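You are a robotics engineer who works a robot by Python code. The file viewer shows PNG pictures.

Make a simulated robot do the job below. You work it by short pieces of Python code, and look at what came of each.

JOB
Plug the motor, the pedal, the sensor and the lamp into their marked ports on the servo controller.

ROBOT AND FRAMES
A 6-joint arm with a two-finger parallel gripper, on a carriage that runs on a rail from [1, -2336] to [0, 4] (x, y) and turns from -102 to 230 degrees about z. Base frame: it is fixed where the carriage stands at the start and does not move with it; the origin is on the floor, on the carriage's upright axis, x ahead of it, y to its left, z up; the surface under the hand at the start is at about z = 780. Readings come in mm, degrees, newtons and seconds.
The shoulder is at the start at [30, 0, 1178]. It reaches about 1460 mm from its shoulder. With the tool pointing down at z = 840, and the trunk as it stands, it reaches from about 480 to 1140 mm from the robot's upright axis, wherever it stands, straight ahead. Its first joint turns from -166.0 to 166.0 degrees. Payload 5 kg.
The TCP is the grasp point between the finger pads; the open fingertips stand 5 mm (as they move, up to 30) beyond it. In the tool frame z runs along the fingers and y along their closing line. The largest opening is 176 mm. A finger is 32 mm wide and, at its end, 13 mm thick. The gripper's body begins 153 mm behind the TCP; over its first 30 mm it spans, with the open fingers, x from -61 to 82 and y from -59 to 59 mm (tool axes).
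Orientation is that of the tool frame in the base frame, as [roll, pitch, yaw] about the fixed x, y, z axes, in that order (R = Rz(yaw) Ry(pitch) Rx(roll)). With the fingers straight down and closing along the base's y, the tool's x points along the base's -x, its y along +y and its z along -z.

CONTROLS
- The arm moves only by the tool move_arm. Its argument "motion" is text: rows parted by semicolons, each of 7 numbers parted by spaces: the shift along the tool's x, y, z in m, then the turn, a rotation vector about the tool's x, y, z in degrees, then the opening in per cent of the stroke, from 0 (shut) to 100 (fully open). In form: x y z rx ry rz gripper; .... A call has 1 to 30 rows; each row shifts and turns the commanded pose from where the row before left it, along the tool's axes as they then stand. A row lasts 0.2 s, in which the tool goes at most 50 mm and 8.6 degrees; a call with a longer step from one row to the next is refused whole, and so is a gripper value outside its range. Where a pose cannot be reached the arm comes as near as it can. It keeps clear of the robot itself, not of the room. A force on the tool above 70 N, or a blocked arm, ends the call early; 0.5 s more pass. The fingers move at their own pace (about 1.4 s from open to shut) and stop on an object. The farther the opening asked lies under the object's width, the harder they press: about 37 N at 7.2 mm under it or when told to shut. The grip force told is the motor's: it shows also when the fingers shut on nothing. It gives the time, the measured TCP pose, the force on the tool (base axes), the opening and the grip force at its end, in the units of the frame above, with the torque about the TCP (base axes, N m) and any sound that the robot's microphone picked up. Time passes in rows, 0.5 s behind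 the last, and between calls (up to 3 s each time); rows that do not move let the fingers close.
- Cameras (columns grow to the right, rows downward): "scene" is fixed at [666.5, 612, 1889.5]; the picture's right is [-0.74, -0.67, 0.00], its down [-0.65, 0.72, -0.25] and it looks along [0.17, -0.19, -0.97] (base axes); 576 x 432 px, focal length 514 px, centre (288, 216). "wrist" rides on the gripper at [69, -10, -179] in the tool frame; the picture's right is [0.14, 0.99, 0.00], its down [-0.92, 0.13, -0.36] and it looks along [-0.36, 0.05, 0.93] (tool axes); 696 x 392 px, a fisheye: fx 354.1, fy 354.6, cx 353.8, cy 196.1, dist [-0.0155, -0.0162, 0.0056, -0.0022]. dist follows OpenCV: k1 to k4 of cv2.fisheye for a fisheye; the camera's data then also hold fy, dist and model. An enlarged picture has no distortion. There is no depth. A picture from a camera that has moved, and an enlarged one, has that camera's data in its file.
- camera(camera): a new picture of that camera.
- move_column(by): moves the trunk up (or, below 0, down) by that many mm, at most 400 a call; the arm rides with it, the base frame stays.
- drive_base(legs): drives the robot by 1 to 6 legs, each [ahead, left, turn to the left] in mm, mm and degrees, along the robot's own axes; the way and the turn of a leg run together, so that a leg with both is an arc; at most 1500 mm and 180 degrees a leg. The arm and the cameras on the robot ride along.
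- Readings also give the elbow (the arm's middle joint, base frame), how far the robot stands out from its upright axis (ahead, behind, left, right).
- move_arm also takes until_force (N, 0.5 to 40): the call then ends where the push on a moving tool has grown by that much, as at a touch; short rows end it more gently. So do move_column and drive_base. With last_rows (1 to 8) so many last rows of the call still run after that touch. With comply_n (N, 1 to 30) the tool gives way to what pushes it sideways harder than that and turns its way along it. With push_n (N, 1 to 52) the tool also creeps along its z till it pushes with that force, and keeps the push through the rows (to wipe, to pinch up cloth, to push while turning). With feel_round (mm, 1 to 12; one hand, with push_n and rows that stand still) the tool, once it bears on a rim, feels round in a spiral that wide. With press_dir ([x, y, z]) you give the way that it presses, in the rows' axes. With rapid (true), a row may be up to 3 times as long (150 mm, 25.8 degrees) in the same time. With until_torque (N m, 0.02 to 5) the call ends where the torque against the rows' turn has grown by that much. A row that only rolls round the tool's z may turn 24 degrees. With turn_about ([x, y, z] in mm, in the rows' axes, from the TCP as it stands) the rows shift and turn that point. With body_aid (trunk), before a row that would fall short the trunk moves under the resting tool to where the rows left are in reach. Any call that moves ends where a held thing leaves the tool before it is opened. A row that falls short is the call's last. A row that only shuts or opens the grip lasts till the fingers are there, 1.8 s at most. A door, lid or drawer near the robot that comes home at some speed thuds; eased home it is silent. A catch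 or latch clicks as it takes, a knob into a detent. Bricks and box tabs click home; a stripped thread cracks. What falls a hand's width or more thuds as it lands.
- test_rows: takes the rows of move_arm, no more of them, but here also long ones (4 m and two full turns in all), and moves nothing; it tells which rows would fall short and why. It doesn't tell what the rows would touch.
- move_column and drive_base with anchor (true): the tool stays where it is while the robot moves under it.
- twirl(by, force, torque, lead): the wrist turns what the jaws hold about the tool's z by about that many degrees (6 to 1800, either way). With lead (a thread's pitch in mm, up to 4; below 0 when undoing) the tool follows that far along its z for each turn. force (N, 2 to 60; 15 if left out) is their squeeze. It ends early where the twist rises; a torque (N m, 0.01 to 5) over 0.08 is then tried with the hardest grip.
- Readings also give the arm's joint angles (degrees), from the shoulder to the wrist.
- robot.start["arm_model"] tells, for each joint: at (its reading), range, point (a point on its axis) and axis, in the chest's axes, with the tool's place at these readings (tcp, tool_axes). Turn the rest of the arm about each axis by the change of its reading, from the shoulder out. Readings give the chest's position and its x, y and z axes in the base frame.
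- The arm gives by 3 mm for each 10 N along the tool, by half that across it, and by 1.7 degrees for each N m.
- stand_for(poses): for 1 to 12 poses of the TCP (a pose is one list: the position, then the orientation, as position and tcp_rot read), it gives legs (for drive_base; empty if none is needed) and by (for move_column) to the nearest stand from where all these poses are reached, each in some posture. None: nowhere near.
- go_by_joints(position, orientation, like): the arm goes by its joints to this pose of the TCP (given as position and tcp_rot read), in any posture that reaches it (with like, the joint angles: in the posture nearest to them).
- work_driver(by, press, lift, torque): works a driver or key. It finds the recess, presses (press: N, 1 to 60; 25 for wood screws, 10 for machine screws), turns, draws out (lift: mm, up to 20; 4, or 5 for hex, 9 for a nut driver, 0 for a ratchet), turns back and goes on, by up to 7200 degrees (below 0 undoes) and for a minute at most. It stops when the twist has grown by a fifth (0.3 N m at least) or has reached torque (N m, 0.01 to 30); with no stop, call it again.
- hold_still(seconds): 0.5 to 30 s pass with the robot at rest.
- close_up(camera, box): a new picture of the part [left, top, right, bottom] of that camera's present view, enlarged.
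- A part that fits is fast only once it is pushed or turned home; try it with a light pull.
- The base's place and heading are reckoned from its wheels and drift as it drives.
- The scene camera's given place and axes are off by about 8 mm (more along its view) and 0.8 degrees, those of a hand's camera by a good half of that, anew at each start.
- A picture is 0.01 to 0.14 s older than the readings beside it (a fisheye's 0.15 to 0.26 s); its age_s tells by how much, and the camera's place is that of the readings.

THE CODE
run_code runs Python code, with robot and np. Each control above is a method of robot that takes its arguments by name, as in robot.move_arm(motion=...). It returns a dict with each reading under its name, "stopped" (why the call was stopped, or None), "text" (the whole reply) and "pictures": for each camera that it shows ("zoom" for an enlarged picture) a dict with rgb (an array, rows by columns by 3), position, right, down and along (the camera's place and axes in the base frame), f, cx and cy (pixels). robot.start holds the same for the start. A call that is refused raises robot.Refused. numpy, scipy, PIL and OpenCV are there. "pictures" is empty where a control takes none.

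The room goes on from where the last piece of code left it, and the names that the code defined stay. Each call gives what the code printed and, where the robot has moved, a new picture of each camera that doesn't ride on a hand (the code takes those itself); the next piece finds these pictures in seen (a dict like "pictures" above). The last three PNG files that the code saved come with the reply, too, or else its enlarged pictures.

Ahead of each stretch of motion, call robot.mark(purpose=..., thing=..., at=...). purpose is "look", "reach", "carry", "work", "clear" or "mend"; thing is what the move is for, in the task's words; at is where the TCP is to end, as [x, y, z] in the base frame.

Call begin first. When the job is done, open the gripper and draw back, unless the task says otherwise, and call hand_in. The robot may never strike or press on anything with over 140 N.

Request:
begin()

```text
The code runs in /workdir/runs/start0.
time: 0.0
position: [596.8, 327.3, 1155.7]
tcp_rot: [179.9, 0.0, 180.0]
contact_force: [-0.2, -0.4, -0.4]
wrist_torque: [-0.01, -0.01, 0.02]
grip_width: 175.9
finger_force: 0.1
joint angles: [-30.0, 20.9, 0.0, 111.0, 0.0, 48.1, 30.0]
elbow: [267.9, 139.0, 1768.4]
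trunk travel left (down, up): [-145.0, 205.0]
robot x, y, heading: [-0.1, 2.9, -0.1]
stands out: [667.0, 247.0, 447.0, 2566.0]
chest position: [-0.1, -0.4, 1178.3]
chest axes: [[1.0, 0.0, 0.0], [0.0, 1.0, 0.0], [0.0, 0.0, 1.0]]
at 0 s; pictures: scene
```

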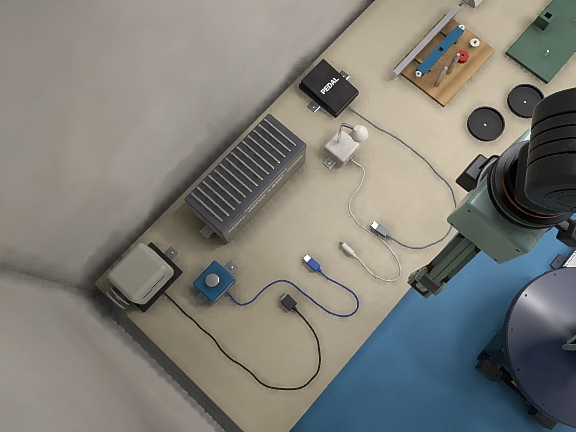

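```python
import numpy as np, cv2
from PIL import Image
print(robot.start.keys())
print(robot.start['arm_model'])
def save(p,name):
    Image.fromarray(p['rgb']).save(name)
r=robot.close_up(camera='scene',box=[170,100,330,260]); z1=r['pictures']['zoom']; save(z1,'a.png'); print(r['text'])
r=robot.close_up(camera='scene',box=[260,200,420,320]); z2=r['pictures']['zoom']; save(z2,'b.png')
r=robot.camera(camera='wrist'); w0=r['pictures']['wrist']; save(w0,'c.png'); print({k:v for k,v in w0.items() if k!='rgb'})
print({k:v for k,v in z2.items() if k!='rgb'})
```

```text
dict_keys(['stopped', 'text', 'time', 'position', 'tcp_rot', 'contact_force', 'wrist_torque', 'grip_width', 'finger_force', 'joint angles', 'elbow', 'trunk travel left (down, up)', 'robot x, y, heading', 'stands out', 'chest position', 'chest axes', 'pictures', 'arm_model'])
{'at': [-30.05, 20.89, 0.0, 111.02, 0.0, 48.09, 30.04], 'range': [[-164.0, 164.0], [-84.0, 118.0], [0.0, 0.0], [2.0, 147.0], [-164.0, 164.0], [-115.0, 115.0], [-172.0, 172.0]], 'point': [[30.0, 0.0, -178.0], [30.0, 0.0, 0.0], [90.2, 34.8, 182.1], [266.9, 137.1, 590.8], [389.9, 208.2, 523.8], [596.0, 327.4, 310.1], [596.0, 327.4, 240.1]], 'axis': [[0.0, 0.0, -1.0], [-0.5007, 0.8656, 0.0], [0.0, 0.0, 0.0], [-0.5007, 0.8656, 0.0], [0.6442, 0.3726, -0.668], [-0.5007, 0.8656, 0.0], [0.0001, 0.0, -1.0]], 'slides': [False, False, False, False, False, False, False], 'tcp': [596.0, 327.4, -22.9], 'tool_axes': [[-1.0, -0.0001, -0.0001], [-0.0001, 1.0, 0.0], [0.0001, 0.0, -1.0]]}
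2.70 times; it has an f, cx and cy of its own
{'position': array([ 525.8,  318.4, 1334.3]), 'right': array([-1.385e-01,  9.904e-01, -8.000e-04]), 'down': array([0.9224, 0.1293, 0.3639]), 'along': array([ 0.3605,  0.0496, -0.9315]), 'f': 354.1, 'cx': 353.8, 'cy': 196.1, 'fy': 354.6, 'dist': array([-0.0155, -0.0162,  0.0056, -0.0022]), 'model': 'fisheye', 'age_s': 0.208}
{'position': array([ 666.5,  612. , 1889.5]), 'right': array([-0.7418, -0.6706,  0.    ]), 'down': array([-0.6492,  0.7181, -0.2509]), 'along': array([ 0.1683, -0.1862, -0.968 ]), 'f': 1852.0, 'cx': 100.8, 'cy': 57.6, 'age_s': 0.097}
at 0 s; pictures: a.png, b.png, c.png
```

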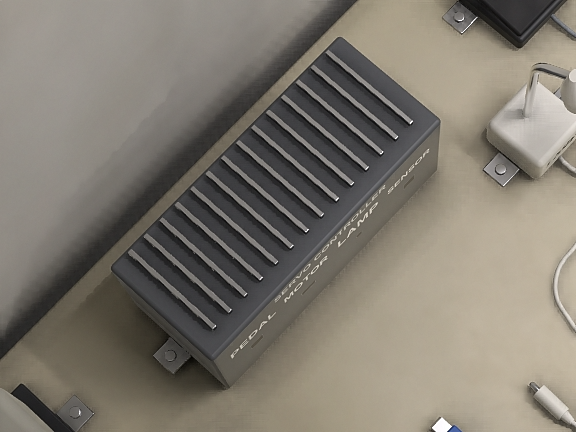

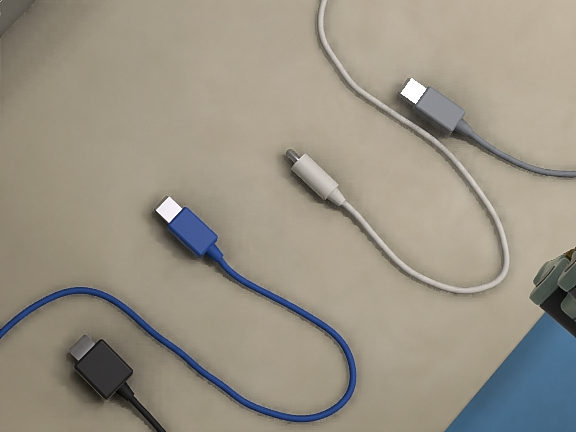

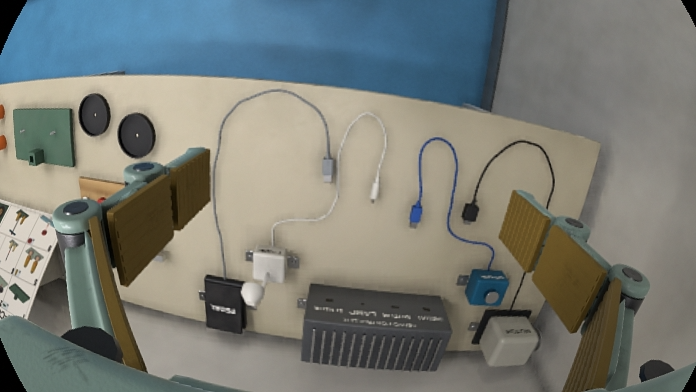

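```python
def cu(cam,box,name=None):
    r=robot.close_up(camera=cam,box=[int(b) for b in box]); p=r['pictures']['zoom']
    if name: save(p,name)
    return p
wa=cu('wrist',[295,270,455,360],'a.png')
wb=cu('wrist',[305,140,495,240],'b.png')
wc=cu('wrist',[440,255,560,375],'c.png')
print({k:v for k,v in wa.items() if k!='rgb'})
```

```text
{'position': array([ 525.8,  318.4, 1334.3]), 'right': array([-1.385e-01,  9.904e-01, -8.000e-04]), 'down': array([0.9224, 0.1293, 0.3639]), 'along': array([ 0.3605,  0.0496, -0.9315]), 'f': 1387.2, 'cx': 252.1, 'cy': -157.9, 'age_s': 0.208}
at 0 s; pictures: a.png, b.png, c.png
```

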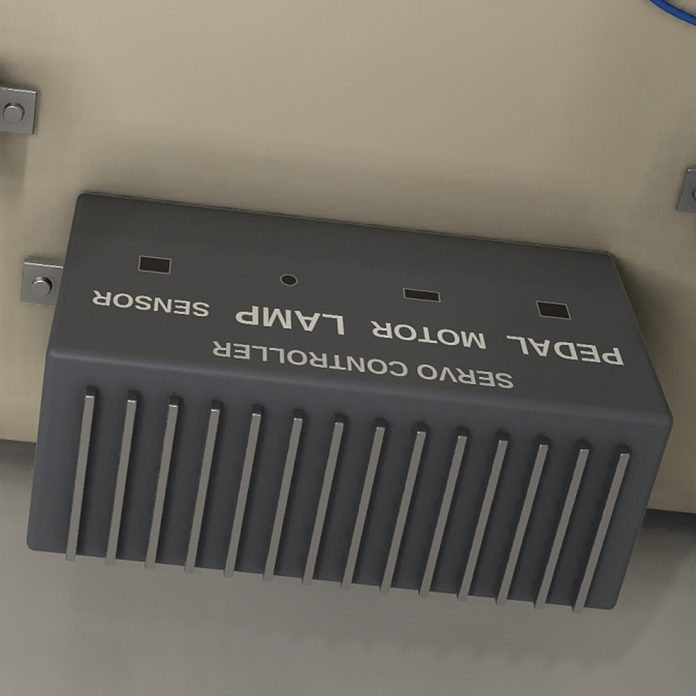

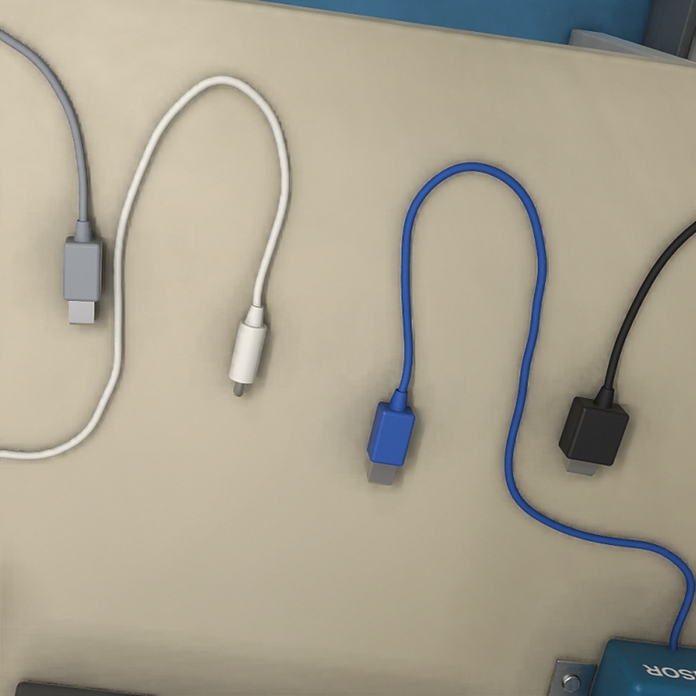

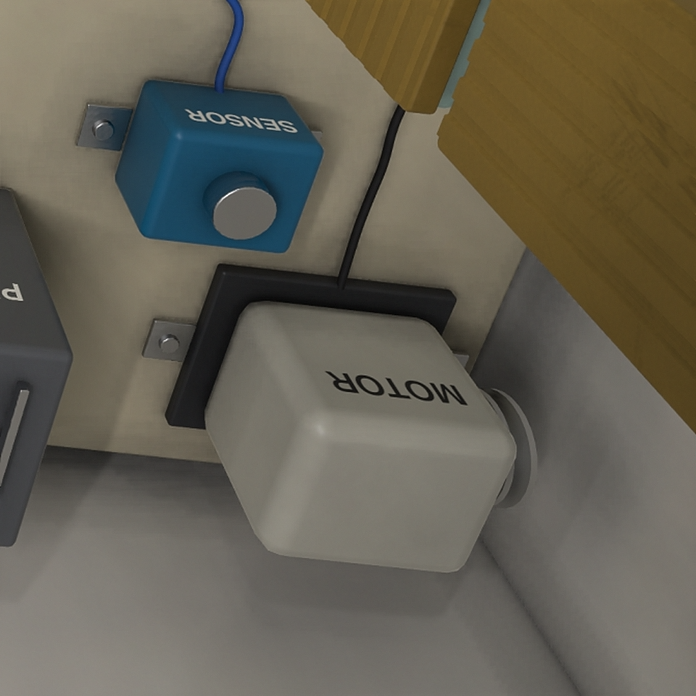

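```python
def ray(p,u,v):
    if p.get('model')=='fisheye':
        K=np.array([[p['f'],0,p['cx']],[0,p['fy'],p['cy']],[0,0,1]])
        xy=cv2.fisheye.undistortPoints(np.array([[[u,v]]],float),K,np.array(p['dist'],float))[0,0]
    else:
        xy=[(u-p['cx'])/p['f'],(v-p['cy'])/p.get('fy',p['f'])]
    d=np.array(p['right'])*xy[0]+np.array(p['down'])*xy[1]+np.array(p['along'])
    return np.array(p['position'],float),d/np.linalg.norm(d)
def onz(p,u,v,z):
    o,d=ray(p,u,v); return o+d*(z-o[2])/d[2]
def tri(*obs):
    A=np.zeros((3,3));b=np.zeros(3);R=[]
    for p,u,v in obs:
        o,d=ray(p,u,v);M=np.eye(3)-np.outer(d,d);A+=M;b+=M@o;R.append((o,M))
    X=np.linalg.solve(A,b)
    return X.round(1),[round(float(np.linalg.norm(M@(X-o))),1) for o,M in R]
np.set_printoptions(suppress=True,precision=2,linewidth=160)
print('top front corner pedal side',tri((z1,213,360),(wa,671,418)))
print('top front corner sensor side',tri((z1,439,121),(wa,50,353)))
print('bottom front pedal',tri((z1,227,389),(wa,613,254)))
print('bottom front sensor',tri((z1,437,168),(wa,79,193)))
print('pedal port',tri((z1,256,343),(wa,553,310)))
print('sensor port',tri((z1,408,182),(wa,154,264)))
print('blue tip',tri((z2,162,202),(wb,380,484)))
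print('grey tip',tri((z2,406,84),(wb,81,323)))
print('white tip',tri((z2,288,151),(wb,238,396)))
print('black tip',tri((z2,77,342),(wb,580,473)))
for n,(u,v) in dict(grey=(83,268),white=(247,352),blue=(392,430),black=(598,430)).items(): print(n,onz(wb,u,v,790))
a=cu('wrist',[318,280,378,320],'a.png')
b=cu('wrist',[380,285,440,325],'b.png')
c=cu('wrist',[445,190,495,230],'c.png')
print(a['f'],b['f'],c['f'])
```

```text
top front corner pedal side (array([907.7, 536.3, 910.3]), [1.0, 1.0])
top front corner sensor side (array([908.4, 291.2, 912.8]), [2.6, 2.6])
bottom front pedal (array([908. , 538. , 809.5]), [1.1, 1.1])
bottom front sensor (array([906.6, 290.5, 813.7]), [2.7, 2.7])
pedal port (array([906.3, 500.2, 855.4]), [0.8, 0.8])
sensor port (array([906.1, 327.3, 856.9]), [2.5, 2.5])
blue tip (array([766.4, 448.2, 823.8]), [0.9, 0.9])
grey tip (array([705.3, 301.7, 831.4]), [2.0, 2.0])
white tip (array([731.7, 376.1, 824.4]), [0.9, 0.9])
black tip (array([749.3, 540.6, 819.6]), [0.3, 0.3])
grey [691.73 299.88 790.  ]
white [722.01 381.31 790.  ]
blue [752.08 457.38 790.  ]
black [738.22 556.22 790.  ]
2596.4 2596.4 2596.4
at 0 s; pictures: a.png, b.png, c.png
```

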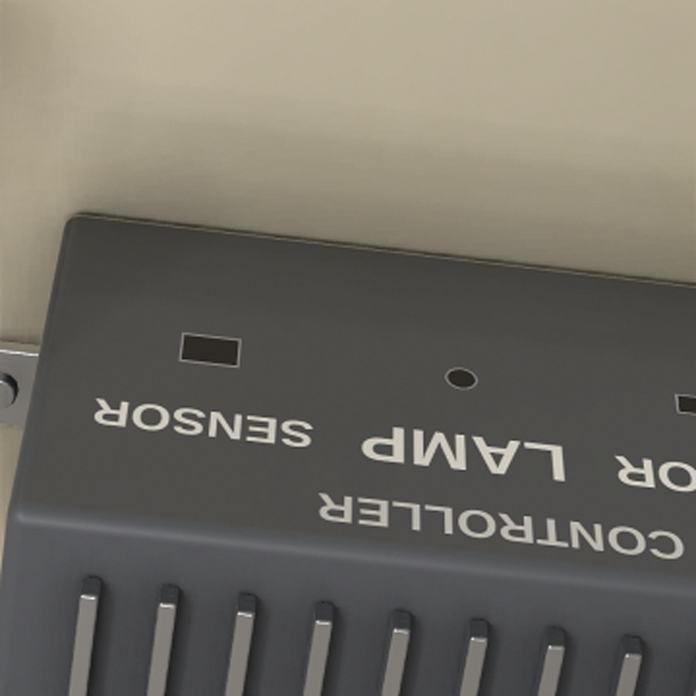

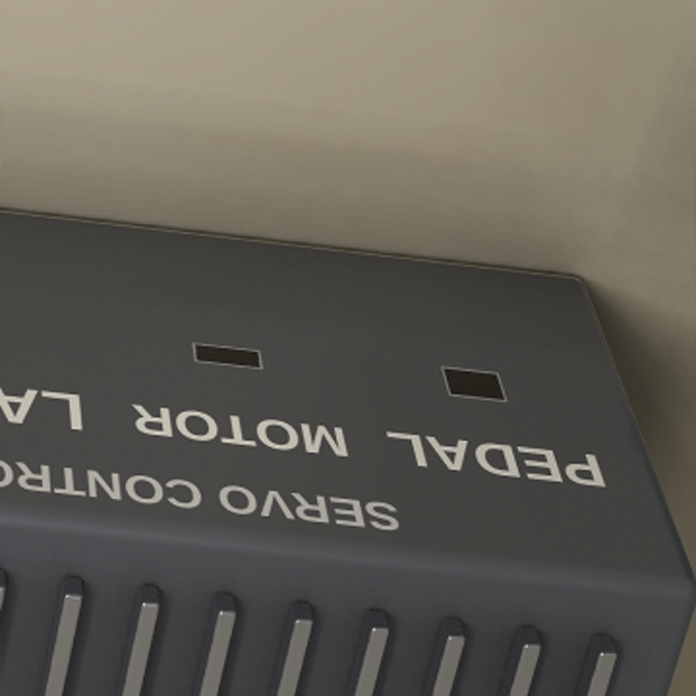

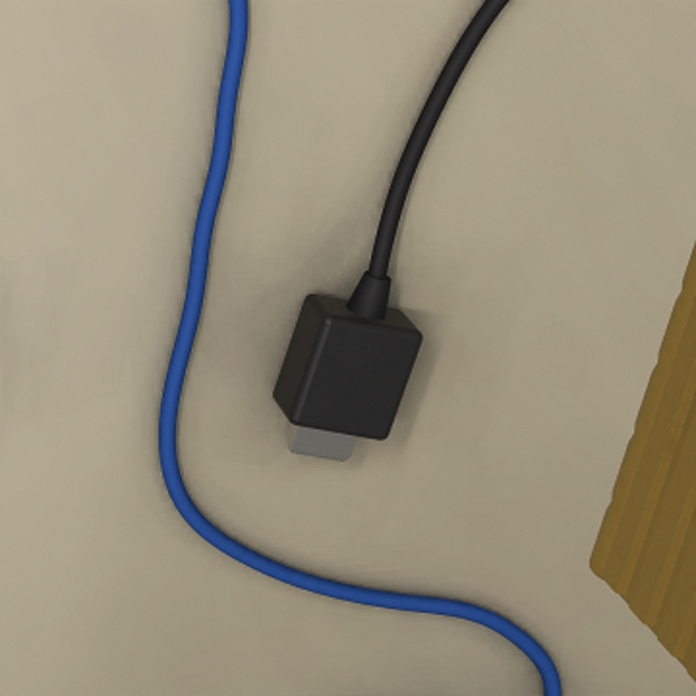

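```python
pa_s0,pa_m0,pk0=a,b,c
pg0=cu('wrist',[305,145,355,195],'a.png')
pw0=cu('wrist',[352,165,402,215],'b.png')
pb0=cu('wrist',[390,190,440,240],'c.png')
```

```text
at 0 s; pictures: a.png, b.png, c.png
```

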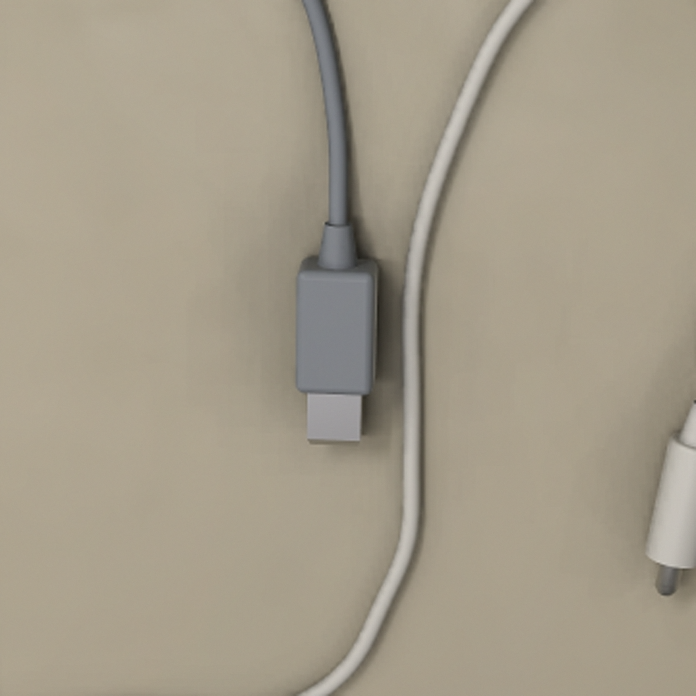

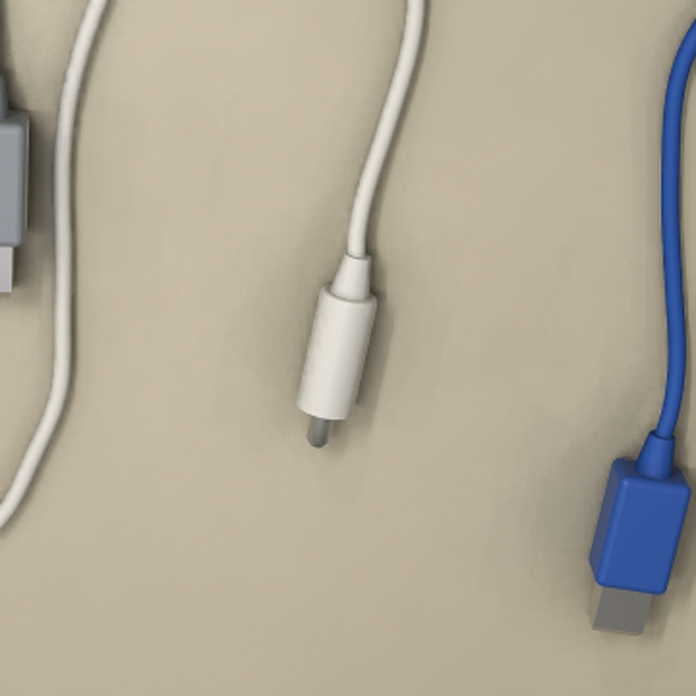

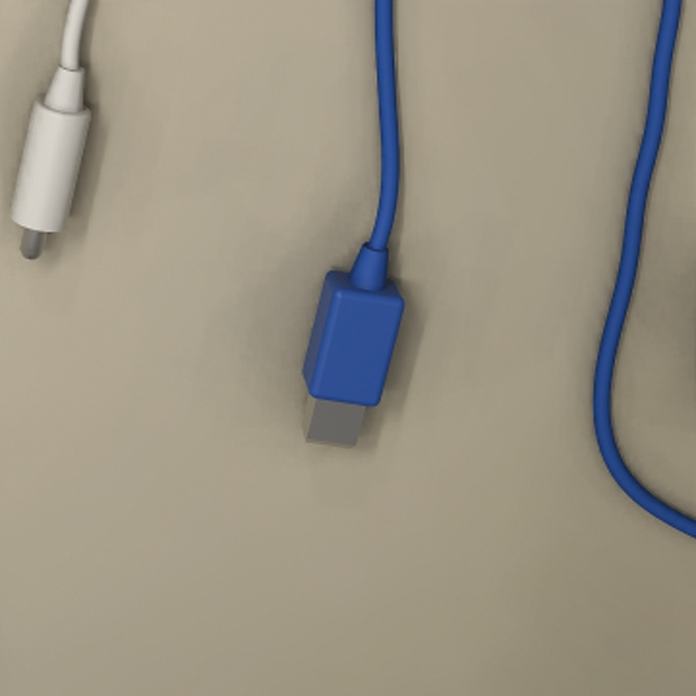

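```python
sk0=cu('scene',[260,245,340,325],'a.png')
sg0=cu('scene',[325,200,405,280],'b.png')
sl0=cu('scene',[290,50,400,180],'c.png')
print(sk0['f'])
```

```text
2778.0
at 0 s; pictures: a.png, b.png, c.png
```

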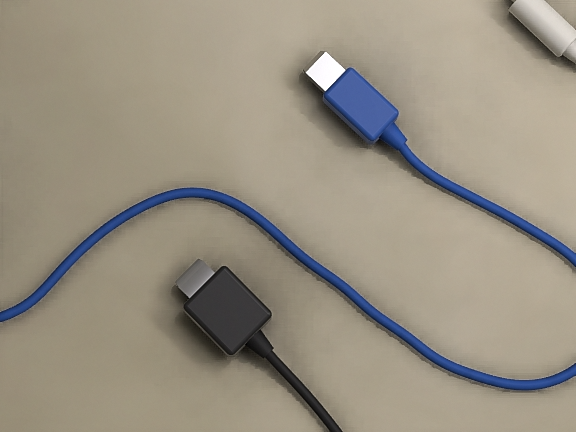

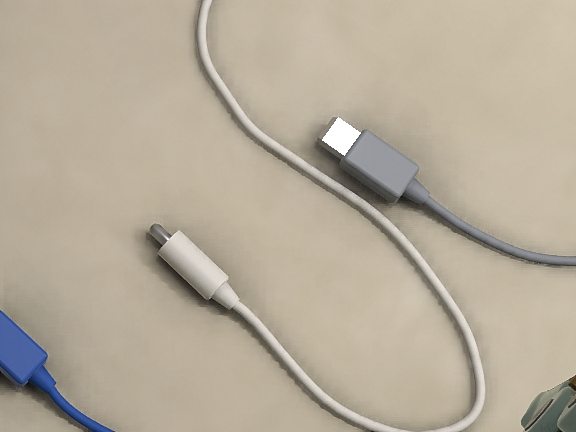

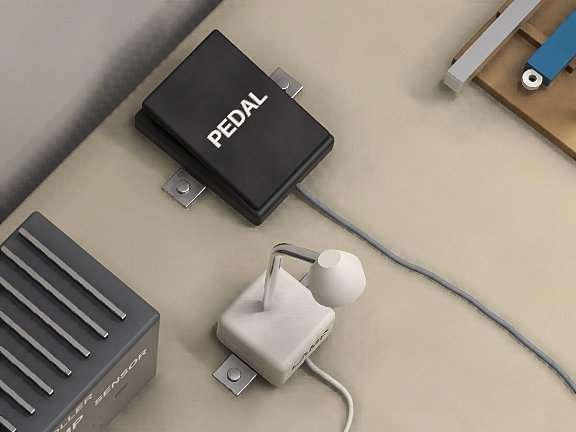

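```python
g1=cu('scene',[400,190,520,310],'a.png')
g2=cu('wrist',[40,130,230,320],'b.png')
g3=cu('wrist',[480,170,670,360],'c.png')
```

```text
at 0 s; pictures: a.png, b.png, c.png
```

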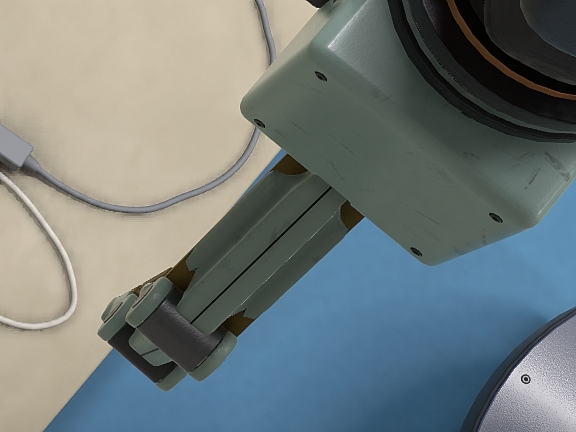

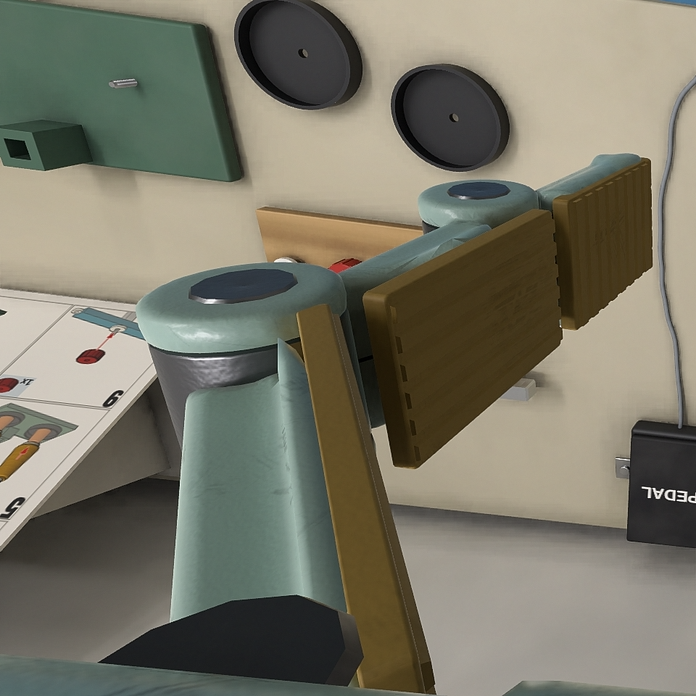

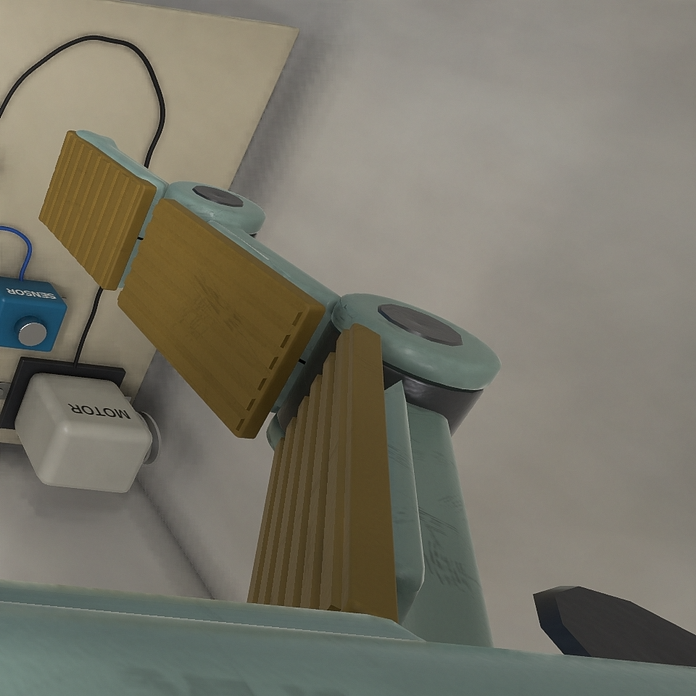

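```python
from scipy.spatial.transform import Rotation as Rot, Slerp
def RM(rpy): return Rot.from_euler('xyz',rpy,degrees=True).as_matrix()
P0=np.array(robot.start['position']);R0=RM(robot.start['tcp_rot'])
def tool_on(p,P,R,u,v,ax,val):
    o,d=ray(p,u,v); o=R.T@(o-P); d=R.T@d
    return o+d*(val-o[ax])/d[ax]
for uv in [(651,159),(651,264),(568,197),(577,328),(548,211),(560,336),(386,293),(418,466)]:
    print('L',uv,tool_on(g2,P0,R0,*uv,1,-88))
for uv in [(68,131),(39,219),(139,182),(104,289),(164,200),(118,300),(310,303),(238,436)]:
    print('R',uv,tool_on(g3,P0,R0,*uv,1,88))
r=robot.camera(camera='wrist'); print(r.keys()); print(r['text'])
for z in (790,800,810,820):
    print(z,[onz(pk0,u,v,z) for u,v in [(326,318),(423,334),(386,440),(294,423)]])
```

```text
L (651, 159) [ 12.95 -88.    17.27]
L (651, 264) [-19.82 -88.    15.88]
L (568, 197) [ 15.21 -88.   -29.19]
L (577, 328) [-18.59 -88.   -28.9 ]
L (548, 211) [ 14.55 -88.   -37.61]
L (560, 336) [-16.7  -88.   -36.56]
L (386, 293) [ 15.84 -88.   -83.06]
L (418, 466) [-17.2  -88.   -82.66]
R (68, 131) [19.96 88.   -6.25]
R (39, 219) [-9.81 88.   -6.64]
R (139, 182) [ 20.79  88.   -43.82]
R (104, 289) [ -8.31  88.   -46.37]
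R (164, 200) [ 21.    88.   -53.83]
R (118, 300) [ -7.25  88.   -52.47]
R (310, 303) [ 22.16  88.   -93.63]
R (238, 436) [ -6.93  88.   -93.82]
dict_keys(['stopped', 'text', 'taken', 'pictures'])
taken
790 [array([727.96, 546.39, 790.  ]), array([728.75, 569.34, 790.  ]), array([755.95, 568.15, 790.  ]), array([754.68, 545.91, 790.  ])]
800 [array([724.24, 542.21, 800.  ]), array([725.02, 564.73, 800.  ]), array([751.73, 563.56, 800.  ]), array([750.47, 541.73, 800.  ])]
810 [array([720.53, 538.02, 810.  ]), array([721.29, 560.12, 810.  ]), array([747.5 , 558.97, 810.  ]), array([746.27, 537.55, 810.  ])]
820 [array([716.81, 533.83, 820.  ]), array([717.56, 555.51, 820.  ]), array([743.27, 554.38, 820.  ]), array([742.06, 533.37, 820.  ])]
at 0 s; pictures: none, as the robot has not moved
```

```python
RD=np.diag([-1.,1,-1])
def Rtool(yaw,tilt,roll=0):
    return Rot.from_euler('z',yaw,degrees=True).as_matrix()@Rot.from_euler('x',roll,degrees=True).as_matrix()@Rot.from_euler('y',-tilt,degrees=True).as_matrix()@RD
S=dict(P=P0.copy(),R=R0.copy(),g=100.0,last=robot.start)
def upd(r,show=True):
    S['P']=np.array(r['position'],float);S['R']=RM(r['tcp_rot']);S['last']=r
    if show: print('t',r['time'],'pos',r['position'],'rot',r['tcp_rot'],'F',r['contact_force'],'T',r['wrist_torque'],'grip',r['grip_width'],r['finger_force'],'stopped',r['stopped'])
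    return r
def rows_for(poses,gs,P=None,R=None):
    P=S['P'].copy() if P is None else P.copy();R=S['R'].copy() if R is None else R.copy();out=[]
    for (p,Rn),g in zip(poses,gs):
        d=R.T@(p-P)/1000; rv=Rot.from_matrix(R.T@Rn).as_rotvec(degrees=True)
        out.append('%.5f %.5f %.5f %.3f %.3f %.3f %.2f'%(*d,*rv,g)); P,R=p,Rn
    return '; '.join(out)
def plan(pts,R1=None,g1=None,step=35,astep=5,nmin=3):
    # smooth (Bezier) way from the present pose through control points, eased at both ends
    R1=S['R'] if R1 is None else R1; g1=S['g'] if g1 is None else g1
    C=np.array([S['P']]+[np.array(p,float) for p in pts])
    def bez(t):
        c=C.copy()
        while len(c)>1: c=c[:-1]*(1-t)+c[1:]*t
        return c[0]
    ts=np.linspace(0,1,400);B=np.array([bez(t) for t in ts]);L=np.r_[0,np.cumsum(np.linalg.norm(np.diff(B,axis=0),axis=1))]
    ang=np.degrees(Rot.from_matrix(S['R'].T@R1).magnitude())
    n=int(min(30,max(nmin,np.ceil(1.5*L[-1]/step),np.ceil(1.5*ang/astep))))
    sl=Slerp([0,1],Rot.from_matrix([S['R'],R1]));poses=[];gs=[]
    for i in range(1,n+1):
        u=i/n;s=3*u*u-2*u**3
        t=np.interp(s*L[-1],L,ts) if L[-1]>1e-6 else 1
        poses.append((bez(t),sl(min(s,1)).as_matrix()));gs.append(S['g']+(g1-S['g'])*min(1,u*1.3))
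    return poses,gs
def go(pts,R1=None,g1=None,step=35,astep=5,nmin=3,**kw):
    poses,gs=plan(pts,R1,g1,step,astep,nmin)
    r=robot.move_arm(motion=rows_for(poses,gs),**kw);S['g']=gs[-1]
    return upd(r)
def tag(p): p['P']=S['P'].copy();p['R']=S['R'].copy();p['gw']=S['last']['grip_width'];p['q']=S['last']['joint angles'];return p
for p in (w0,wa,wb,wc,pa_s0,pa_m0,pk0,pg0,pw0,pb0,g2,g3): tag(p)
def wpic(name=None):
    p=tag(robot.camera(camera='wrist')['pictures']['wrist'])
    if name: save(p,name)
    return p
def wz(u,v,h,name=None): return tag(cu('wrist',[max(0,u-h),max(0,v-h),min(696,u+h),min(392,v+h)],name))
tgt=[715,550,905];Rt=Rtool(-2,15)
poses,gs=plan([[690,520,1040],tgt],Rt,24,step=42)
print(robot.test_rows(motion=rows_for(poses,gs))['text'])
print(robot.test_rows(motion=rows_for([(np.array(tgt,float),Rt),(np.array([725,550,810.]),Rt),(np.array([900,507,845.]),Rtool(0,15)),(np.array([900,327,845.]),Rtool(0,15))],[24]*4))['text'])
robot.mark(purpose='reach',thing='motor plug',at=[727,552,815])
r=go([[690,520,1040],tgt],Rt,24,step=42); print(r['text'])
w1=wpic('a.png')
```

```text
every row is in reach
every row is in reach
t 3.3 pos [713.5, 549.8, 903.3] rot [-180.0, 15.0, 178.0] F [0.1, 0.2, -0.8] T [-0.01, 0.04, 0.03] grip 42.6 0.0 stopped None
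time: 3.3
position: [713.5, 549.8, 903.3]
tcp_rot: [-180.0, 15.0, 178.0]
contact_force: [0.1, 0.2, -0.8]
wrist_torque: [-0.01, 0.04, 0.03]
grip_width: 42.6
finger_force: 0.0
joint angles: [-42.7, 47.4, 0.0, 97.6, -24.1, 26.4, 65.6]
elbow: [406.4, 347.9, 1586.4]
joints allow a turn about the tool's z of: [100.0, -240.0]
trunk travel left (down, up): [-145.0, 205.0]
robot x, y, heading: [-0.1, 2.9, -0.1]
stands out: [738.0, 247.0, 623.0, 2566.0]
chest position: [-0.1, -0.5, 1178.3]
chest axes: [[1.0, 0.0, 0.0], [0.0, 1.0, 0.0001], [0.0, -0.0001, 1.0]]
at 3 s; pictures: scene, a.png
```

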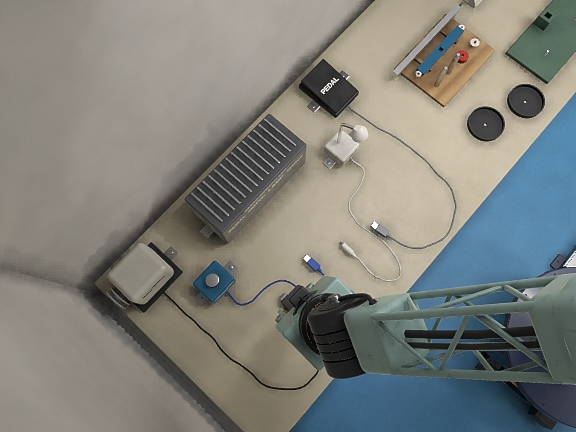

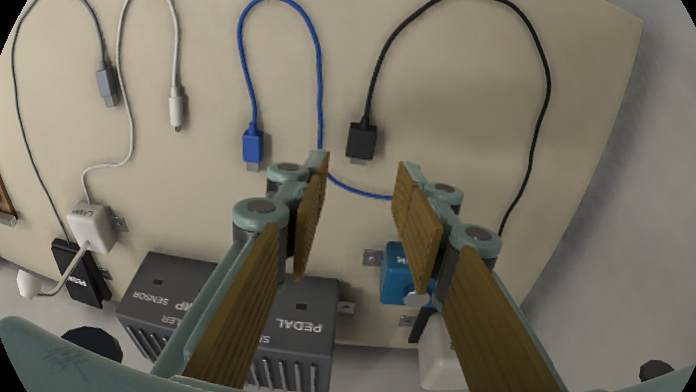

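```python
upd(robot.hold_still(seconds=0.5))
w1=wpic()
print(w1['position'],w1['right'],w1['down'],w1['along'])
k1=wz(365,155,60,'a.png')
c1=wz(330,290,60,'b.png')
d1=wz(150,260,70,'c.png')
print(k1['f'],c1['f'],d1['f'])
```

```text
t 3.8 pos [713.5, 549.9, 903.4] rot [-180.0, 15.0, 178.0] F [-0.7, 0.4, 0.1] T [0.04, 0.03, 0.01] grip 42.6 0.0 stopped None
[ 601.1  544.7 1059.7] [-0.1   0.99 -0.04] [0.8  0.1  0.59] [ 0.59  0.03 -0.81]
1971.9 1832.7 1017.5
at 4 s; pictures: scene, a.png, b.png, c.png
```

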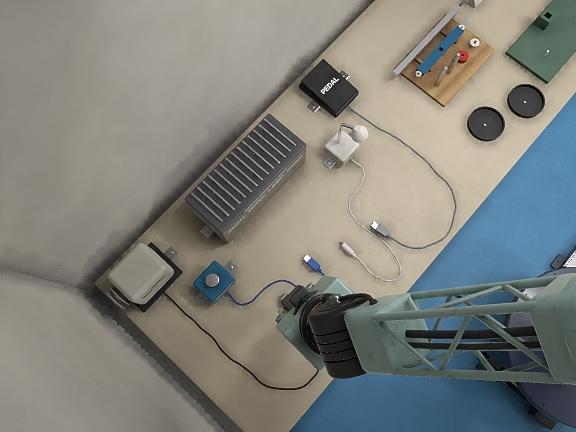

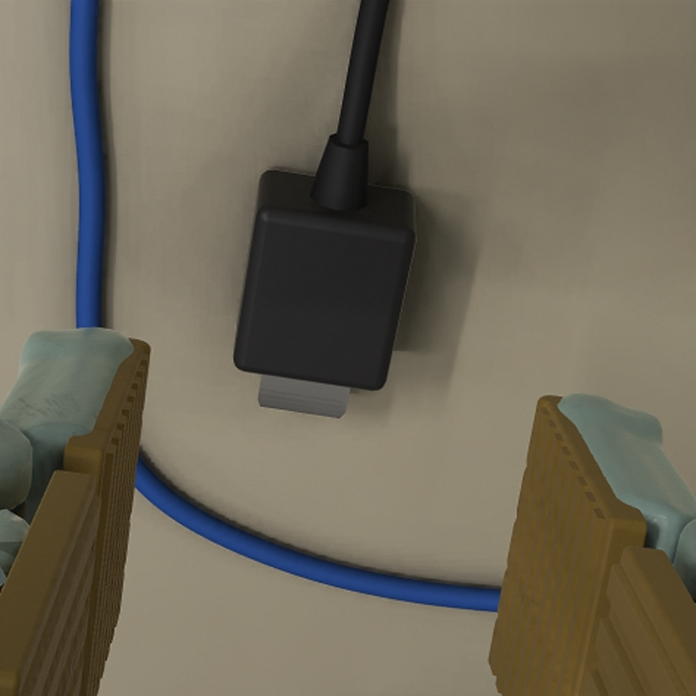

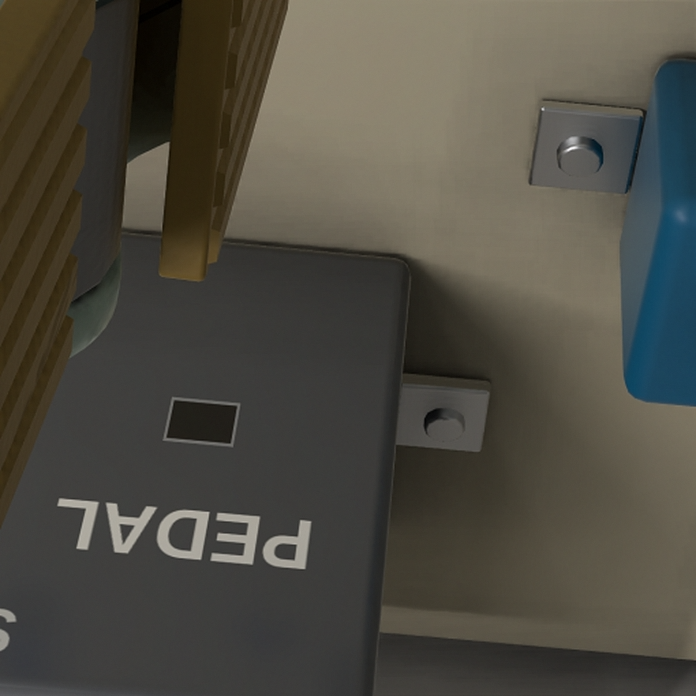

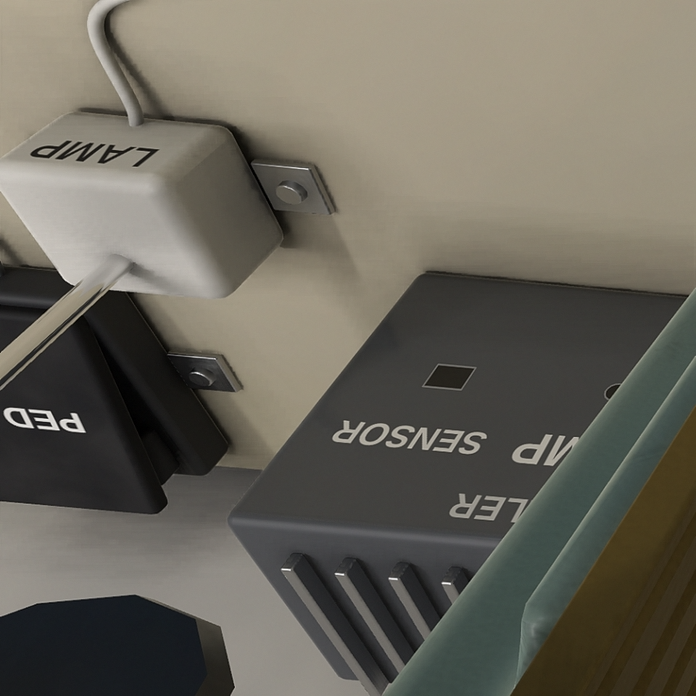

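```python
b1=wz(253,147,45,'a.png')
e1=wz(177,107,40,'b.png')
f1=wz(108,85,30,'c.png')
print(b1['f'],e1['f'],f1['f'])
for p in (b1,e1,f1,d1,c1,k1,g2): print(p['along'],p['cx'],p['cy'])
```

```text
2385.7 2023.2 1811.4
[ 0.59  0.03 -0.81] 1075.3 708.1
[ 0.59  0.03 -0.81] 1527.4 951.2
[ 0.59  0.03 -0.81] 2003.7 1105.3
[ 0.59  0.03 -0.81] 1100.9 90.3
[ 0.59  0.03 -0.81] 485.0 -176.2
[ 0.59  0.03 -0.81] 281.8 588.3
[ 0.36  0.05 -0.93] 946.7 255.1
at 4 s; pictures: a.png, b.png, c.png
```

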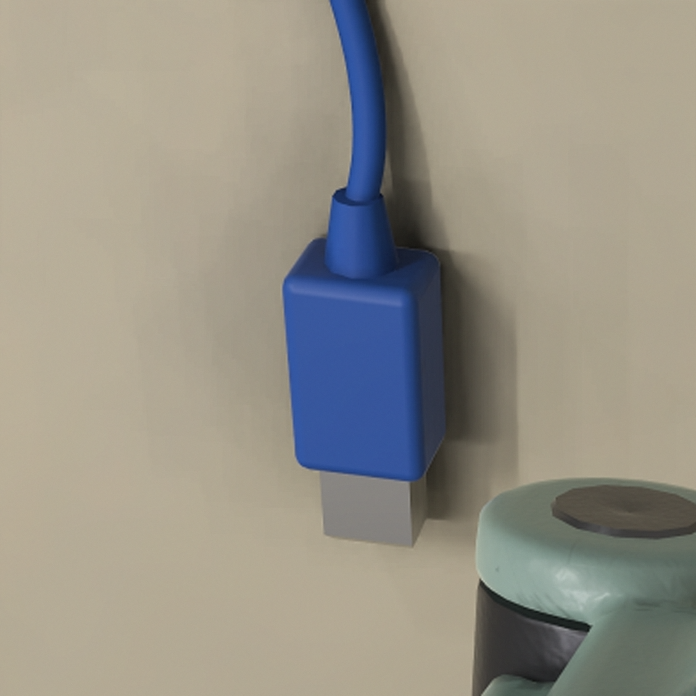

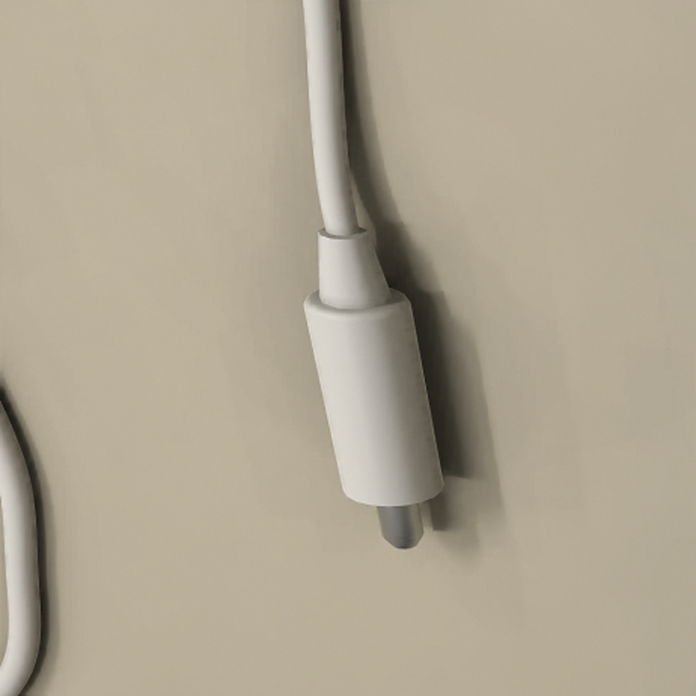

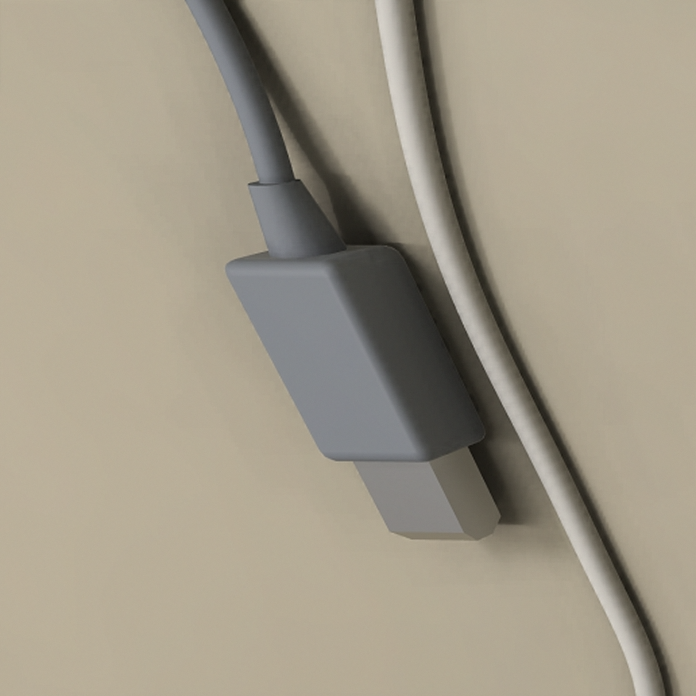

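```python
sp1=wz(158,283,28,'a.png')
pp1=wz(301,306,40,'b.png')
fi1=wz(362,215,85,'c.png')
print(sp1['f'],pp1['f'],fi1['f'])
```

```text
2596.4 2596.4 1376.2
at 4 s; pictures: a.png, b.png, c.png
```

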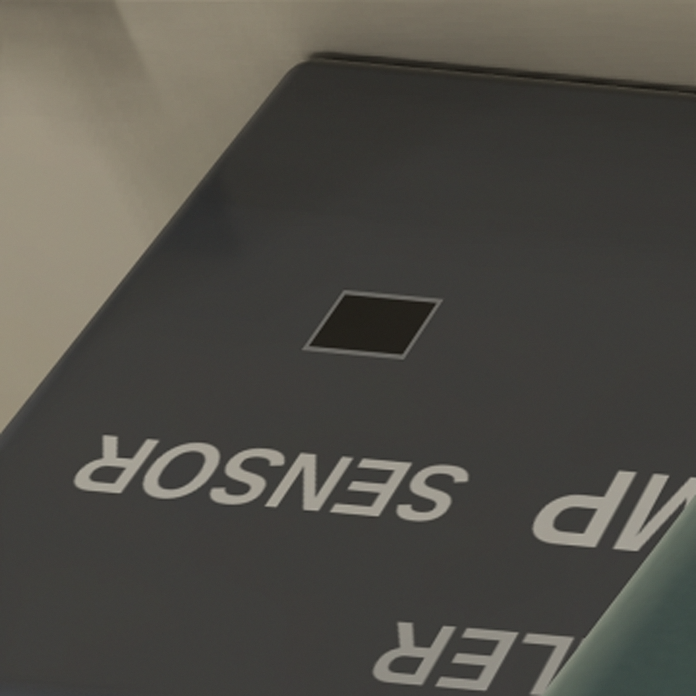

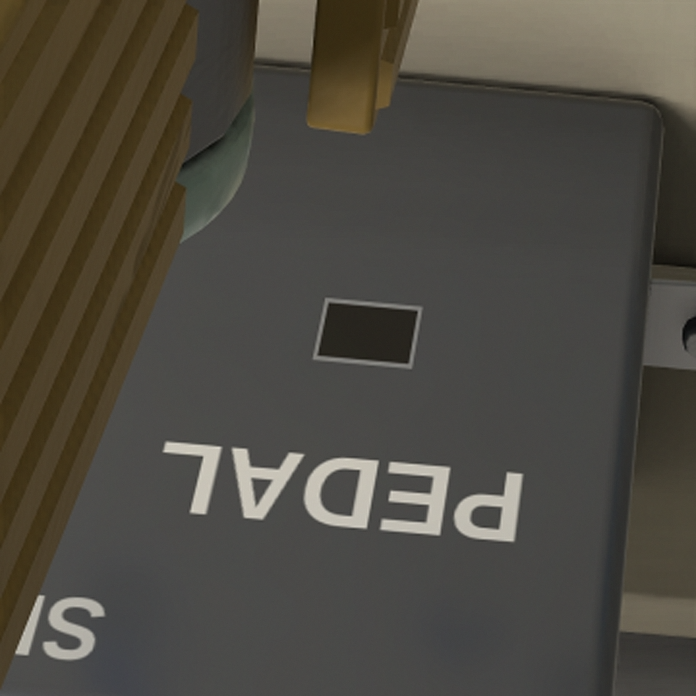

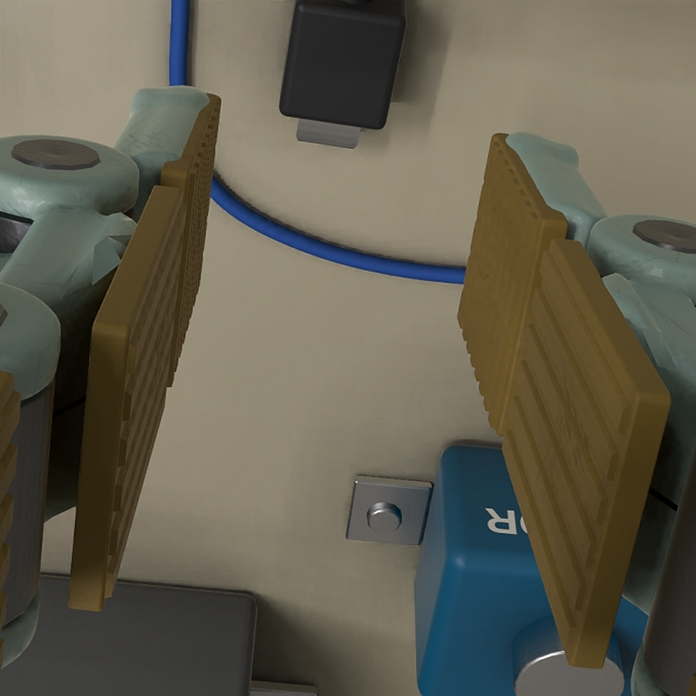

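```python
from scipy.ndimage import map_coordinates, gaussian_filter
from PIL import ImageDraw
def mont(items,name,h=16,sc=7,cols=5,gain=True):
    W=2*h*sc;rows=(len(items)+cols-1)//cols
    M=Image.new('RGB',(W*min(cols,len(items)),W*rows))
    for i,(p,u,v) in enumerate(items):
        A=np.array([[1/sc,0,u-h],[0,1/sc,v-h]],float)
        c=cv2.warpAffine(p['rgb'],A,(W,W),flags=cv2.INTER_CUBIC|cv2.WARP_INVERSE_MAP).astype(float)
        if gain: lo,hi=np.percentile(c,[0.5,99.5]);c=np.clip((c-lo)/(hi-lo+1e-6)*255,0,255)
        im=Image.fromarray(c.astype(np.uint8));d=ImageDraw.Draw(im)
        for k in range(-h//5*5,h+1,5):
            d.ellipse([W/2+k*sc-1,W/2-1,W/2+k*sc+1,W/2+1],fill='cyan');d.ellipse([W/2-1,W/2+k*sc-1,W/2+1,W/2+k*sc+1],fill='cyan')
        d.ellipse([W/2-2,W/2-2,W/2+2,W/2+2],fill='red');d.text((3,3),'%d: %.1f,%.1f'%(i,u,v),fill='yellow');d.rectangle([0,0,W-1,W-1],outline='white')
        M.paste(im,(i%cols*W,i//cols*W))
    M.save(name)
def fitline(p,a,b,mode='ridge',w=4,m=0.15):
    a=np.array(a,float);b=np.array(b,float);t=(b-a)/np.linalg.norm(b-a);n=np.array([-t[1],t[0]])
    G=[gaussian_filter(p['rgb'][...,c].astype(float),0.8) for c in range(3)]
    ss=np.arange(-w,w+.01,0.1);pts=[]
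    for s in np.linspace(m,1-m,25):
        c=a+(b-a)*s;Q=c+ss[:,None]*n
        pr=np.array([map_coordinates(g,[Q[:,1],Q[:,0]],order=3,prefilter=False) for g in G])
        if mode=='ridge': sc=-np.gradient(np.gradient(pr.mean(0)))
        else: sc=np.linalg.norm(np.gradient(pr,axis=1),axis=0)
        pts.append((s,ss[np.argmax(sc)]))
    pts=np.array(pts);ok=np.ones(len(pts),bool)
    for _ in range(4):
        k=np.polyfit(pts[ok,0],pts[ok,1],1);e=abs(np.polyval(k,pts[:,0])-pts[:,1]);ok=e<=max(0.3,2*np.median(e))
    return a+n*np.polyval(k,0),b+n*np.polyval(k,1)
def isect(l1,l2):
    h=np.cross(np.cross([*l1[0],1],[*l1[1],1]),np.cross([*l2[0],1],[*l2[1],1]));return h[:2]/h[2]
def quad(p,cs,mode='ridge',w=4,m=0.15):
    for _ in range(2):
        L=[fitline(p,cs[i],cs[(i+1)%4],mode,w,m) for i in range(4)]
        cs=np.array([isect(L[i-1],L[i]) for i in range(4)]);w=min(w,2.5)
    return cs
qs0=quad(pa_s0,[(182,333),(241,338),(239,367),(179,362)])
qp0=quad(pa_m0,[(442,366),(501,372),(507,402),(446,396)])
qm0=quad(pa_m0,[(192,343),(260,350),(262,369),(193,362)])
qs1=quad(sp1,[(344,291),(441,300),(403,357),(304,348)])
qp1=quad(pp1,[(326,298),(421,307),(411,367),(315,358)])
print(qs0,qp0,qm0,qs1,qp1)
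it=[(pb0,307,441),(pb0,355,446),(b1,324,536),(b1,412,546),(pg0,307,440),(pg0,360,441),(f1,390,531),(f1,465,532),(wc,77,146),(c1,529,184),
(wc,86,103),(c1,542,100),(wa,34,134),(d1,331,214),(pa_m0,387,431),(pp1,165,441),(pa_m0,600,454),(pp1,524,473),(pk0,290,452),(k1,259,405)]
mont(it,'a.png')
it=[(k1,150,343),(k1,539,399),(k1,65,450),(k1,645,520),(fi1,458,317),(fi1,93,331),(fi1,130,335),(fi1,68,606),(fi1,101,610),(k1,489,661),(fi1,671,403),(fi1,637,400),(fi1,602,669),(fi1,570,665),(k1,489,661),(g2,651,159),(g2,651,264),(g3,68,131),(g3,39,219)]
mont(it,'b.png')
```

```text
[[182.94 333.3 ]
 [239.41 339.74]
 [237.49 366.52]
 [179.17 359.78]] [[441.51 366.65]
 [497.09 373.24]
 [505.65 400.79]
 [449.43 394.44]] [[193.87 343.28]
 [258.7  349.91]
 [260.93 368.01]
 [194.13 360.66]] [[343.93 292.02]
 [438.99 301.41]
 [402.45 356.4 ]
 [305.34 347.03]] [[326.79 299.64]
 [419.71 308.69]
 [409.33 365.98]
 [314.88 357.01]]
at 4 s; pictures: a.png, b.png
```

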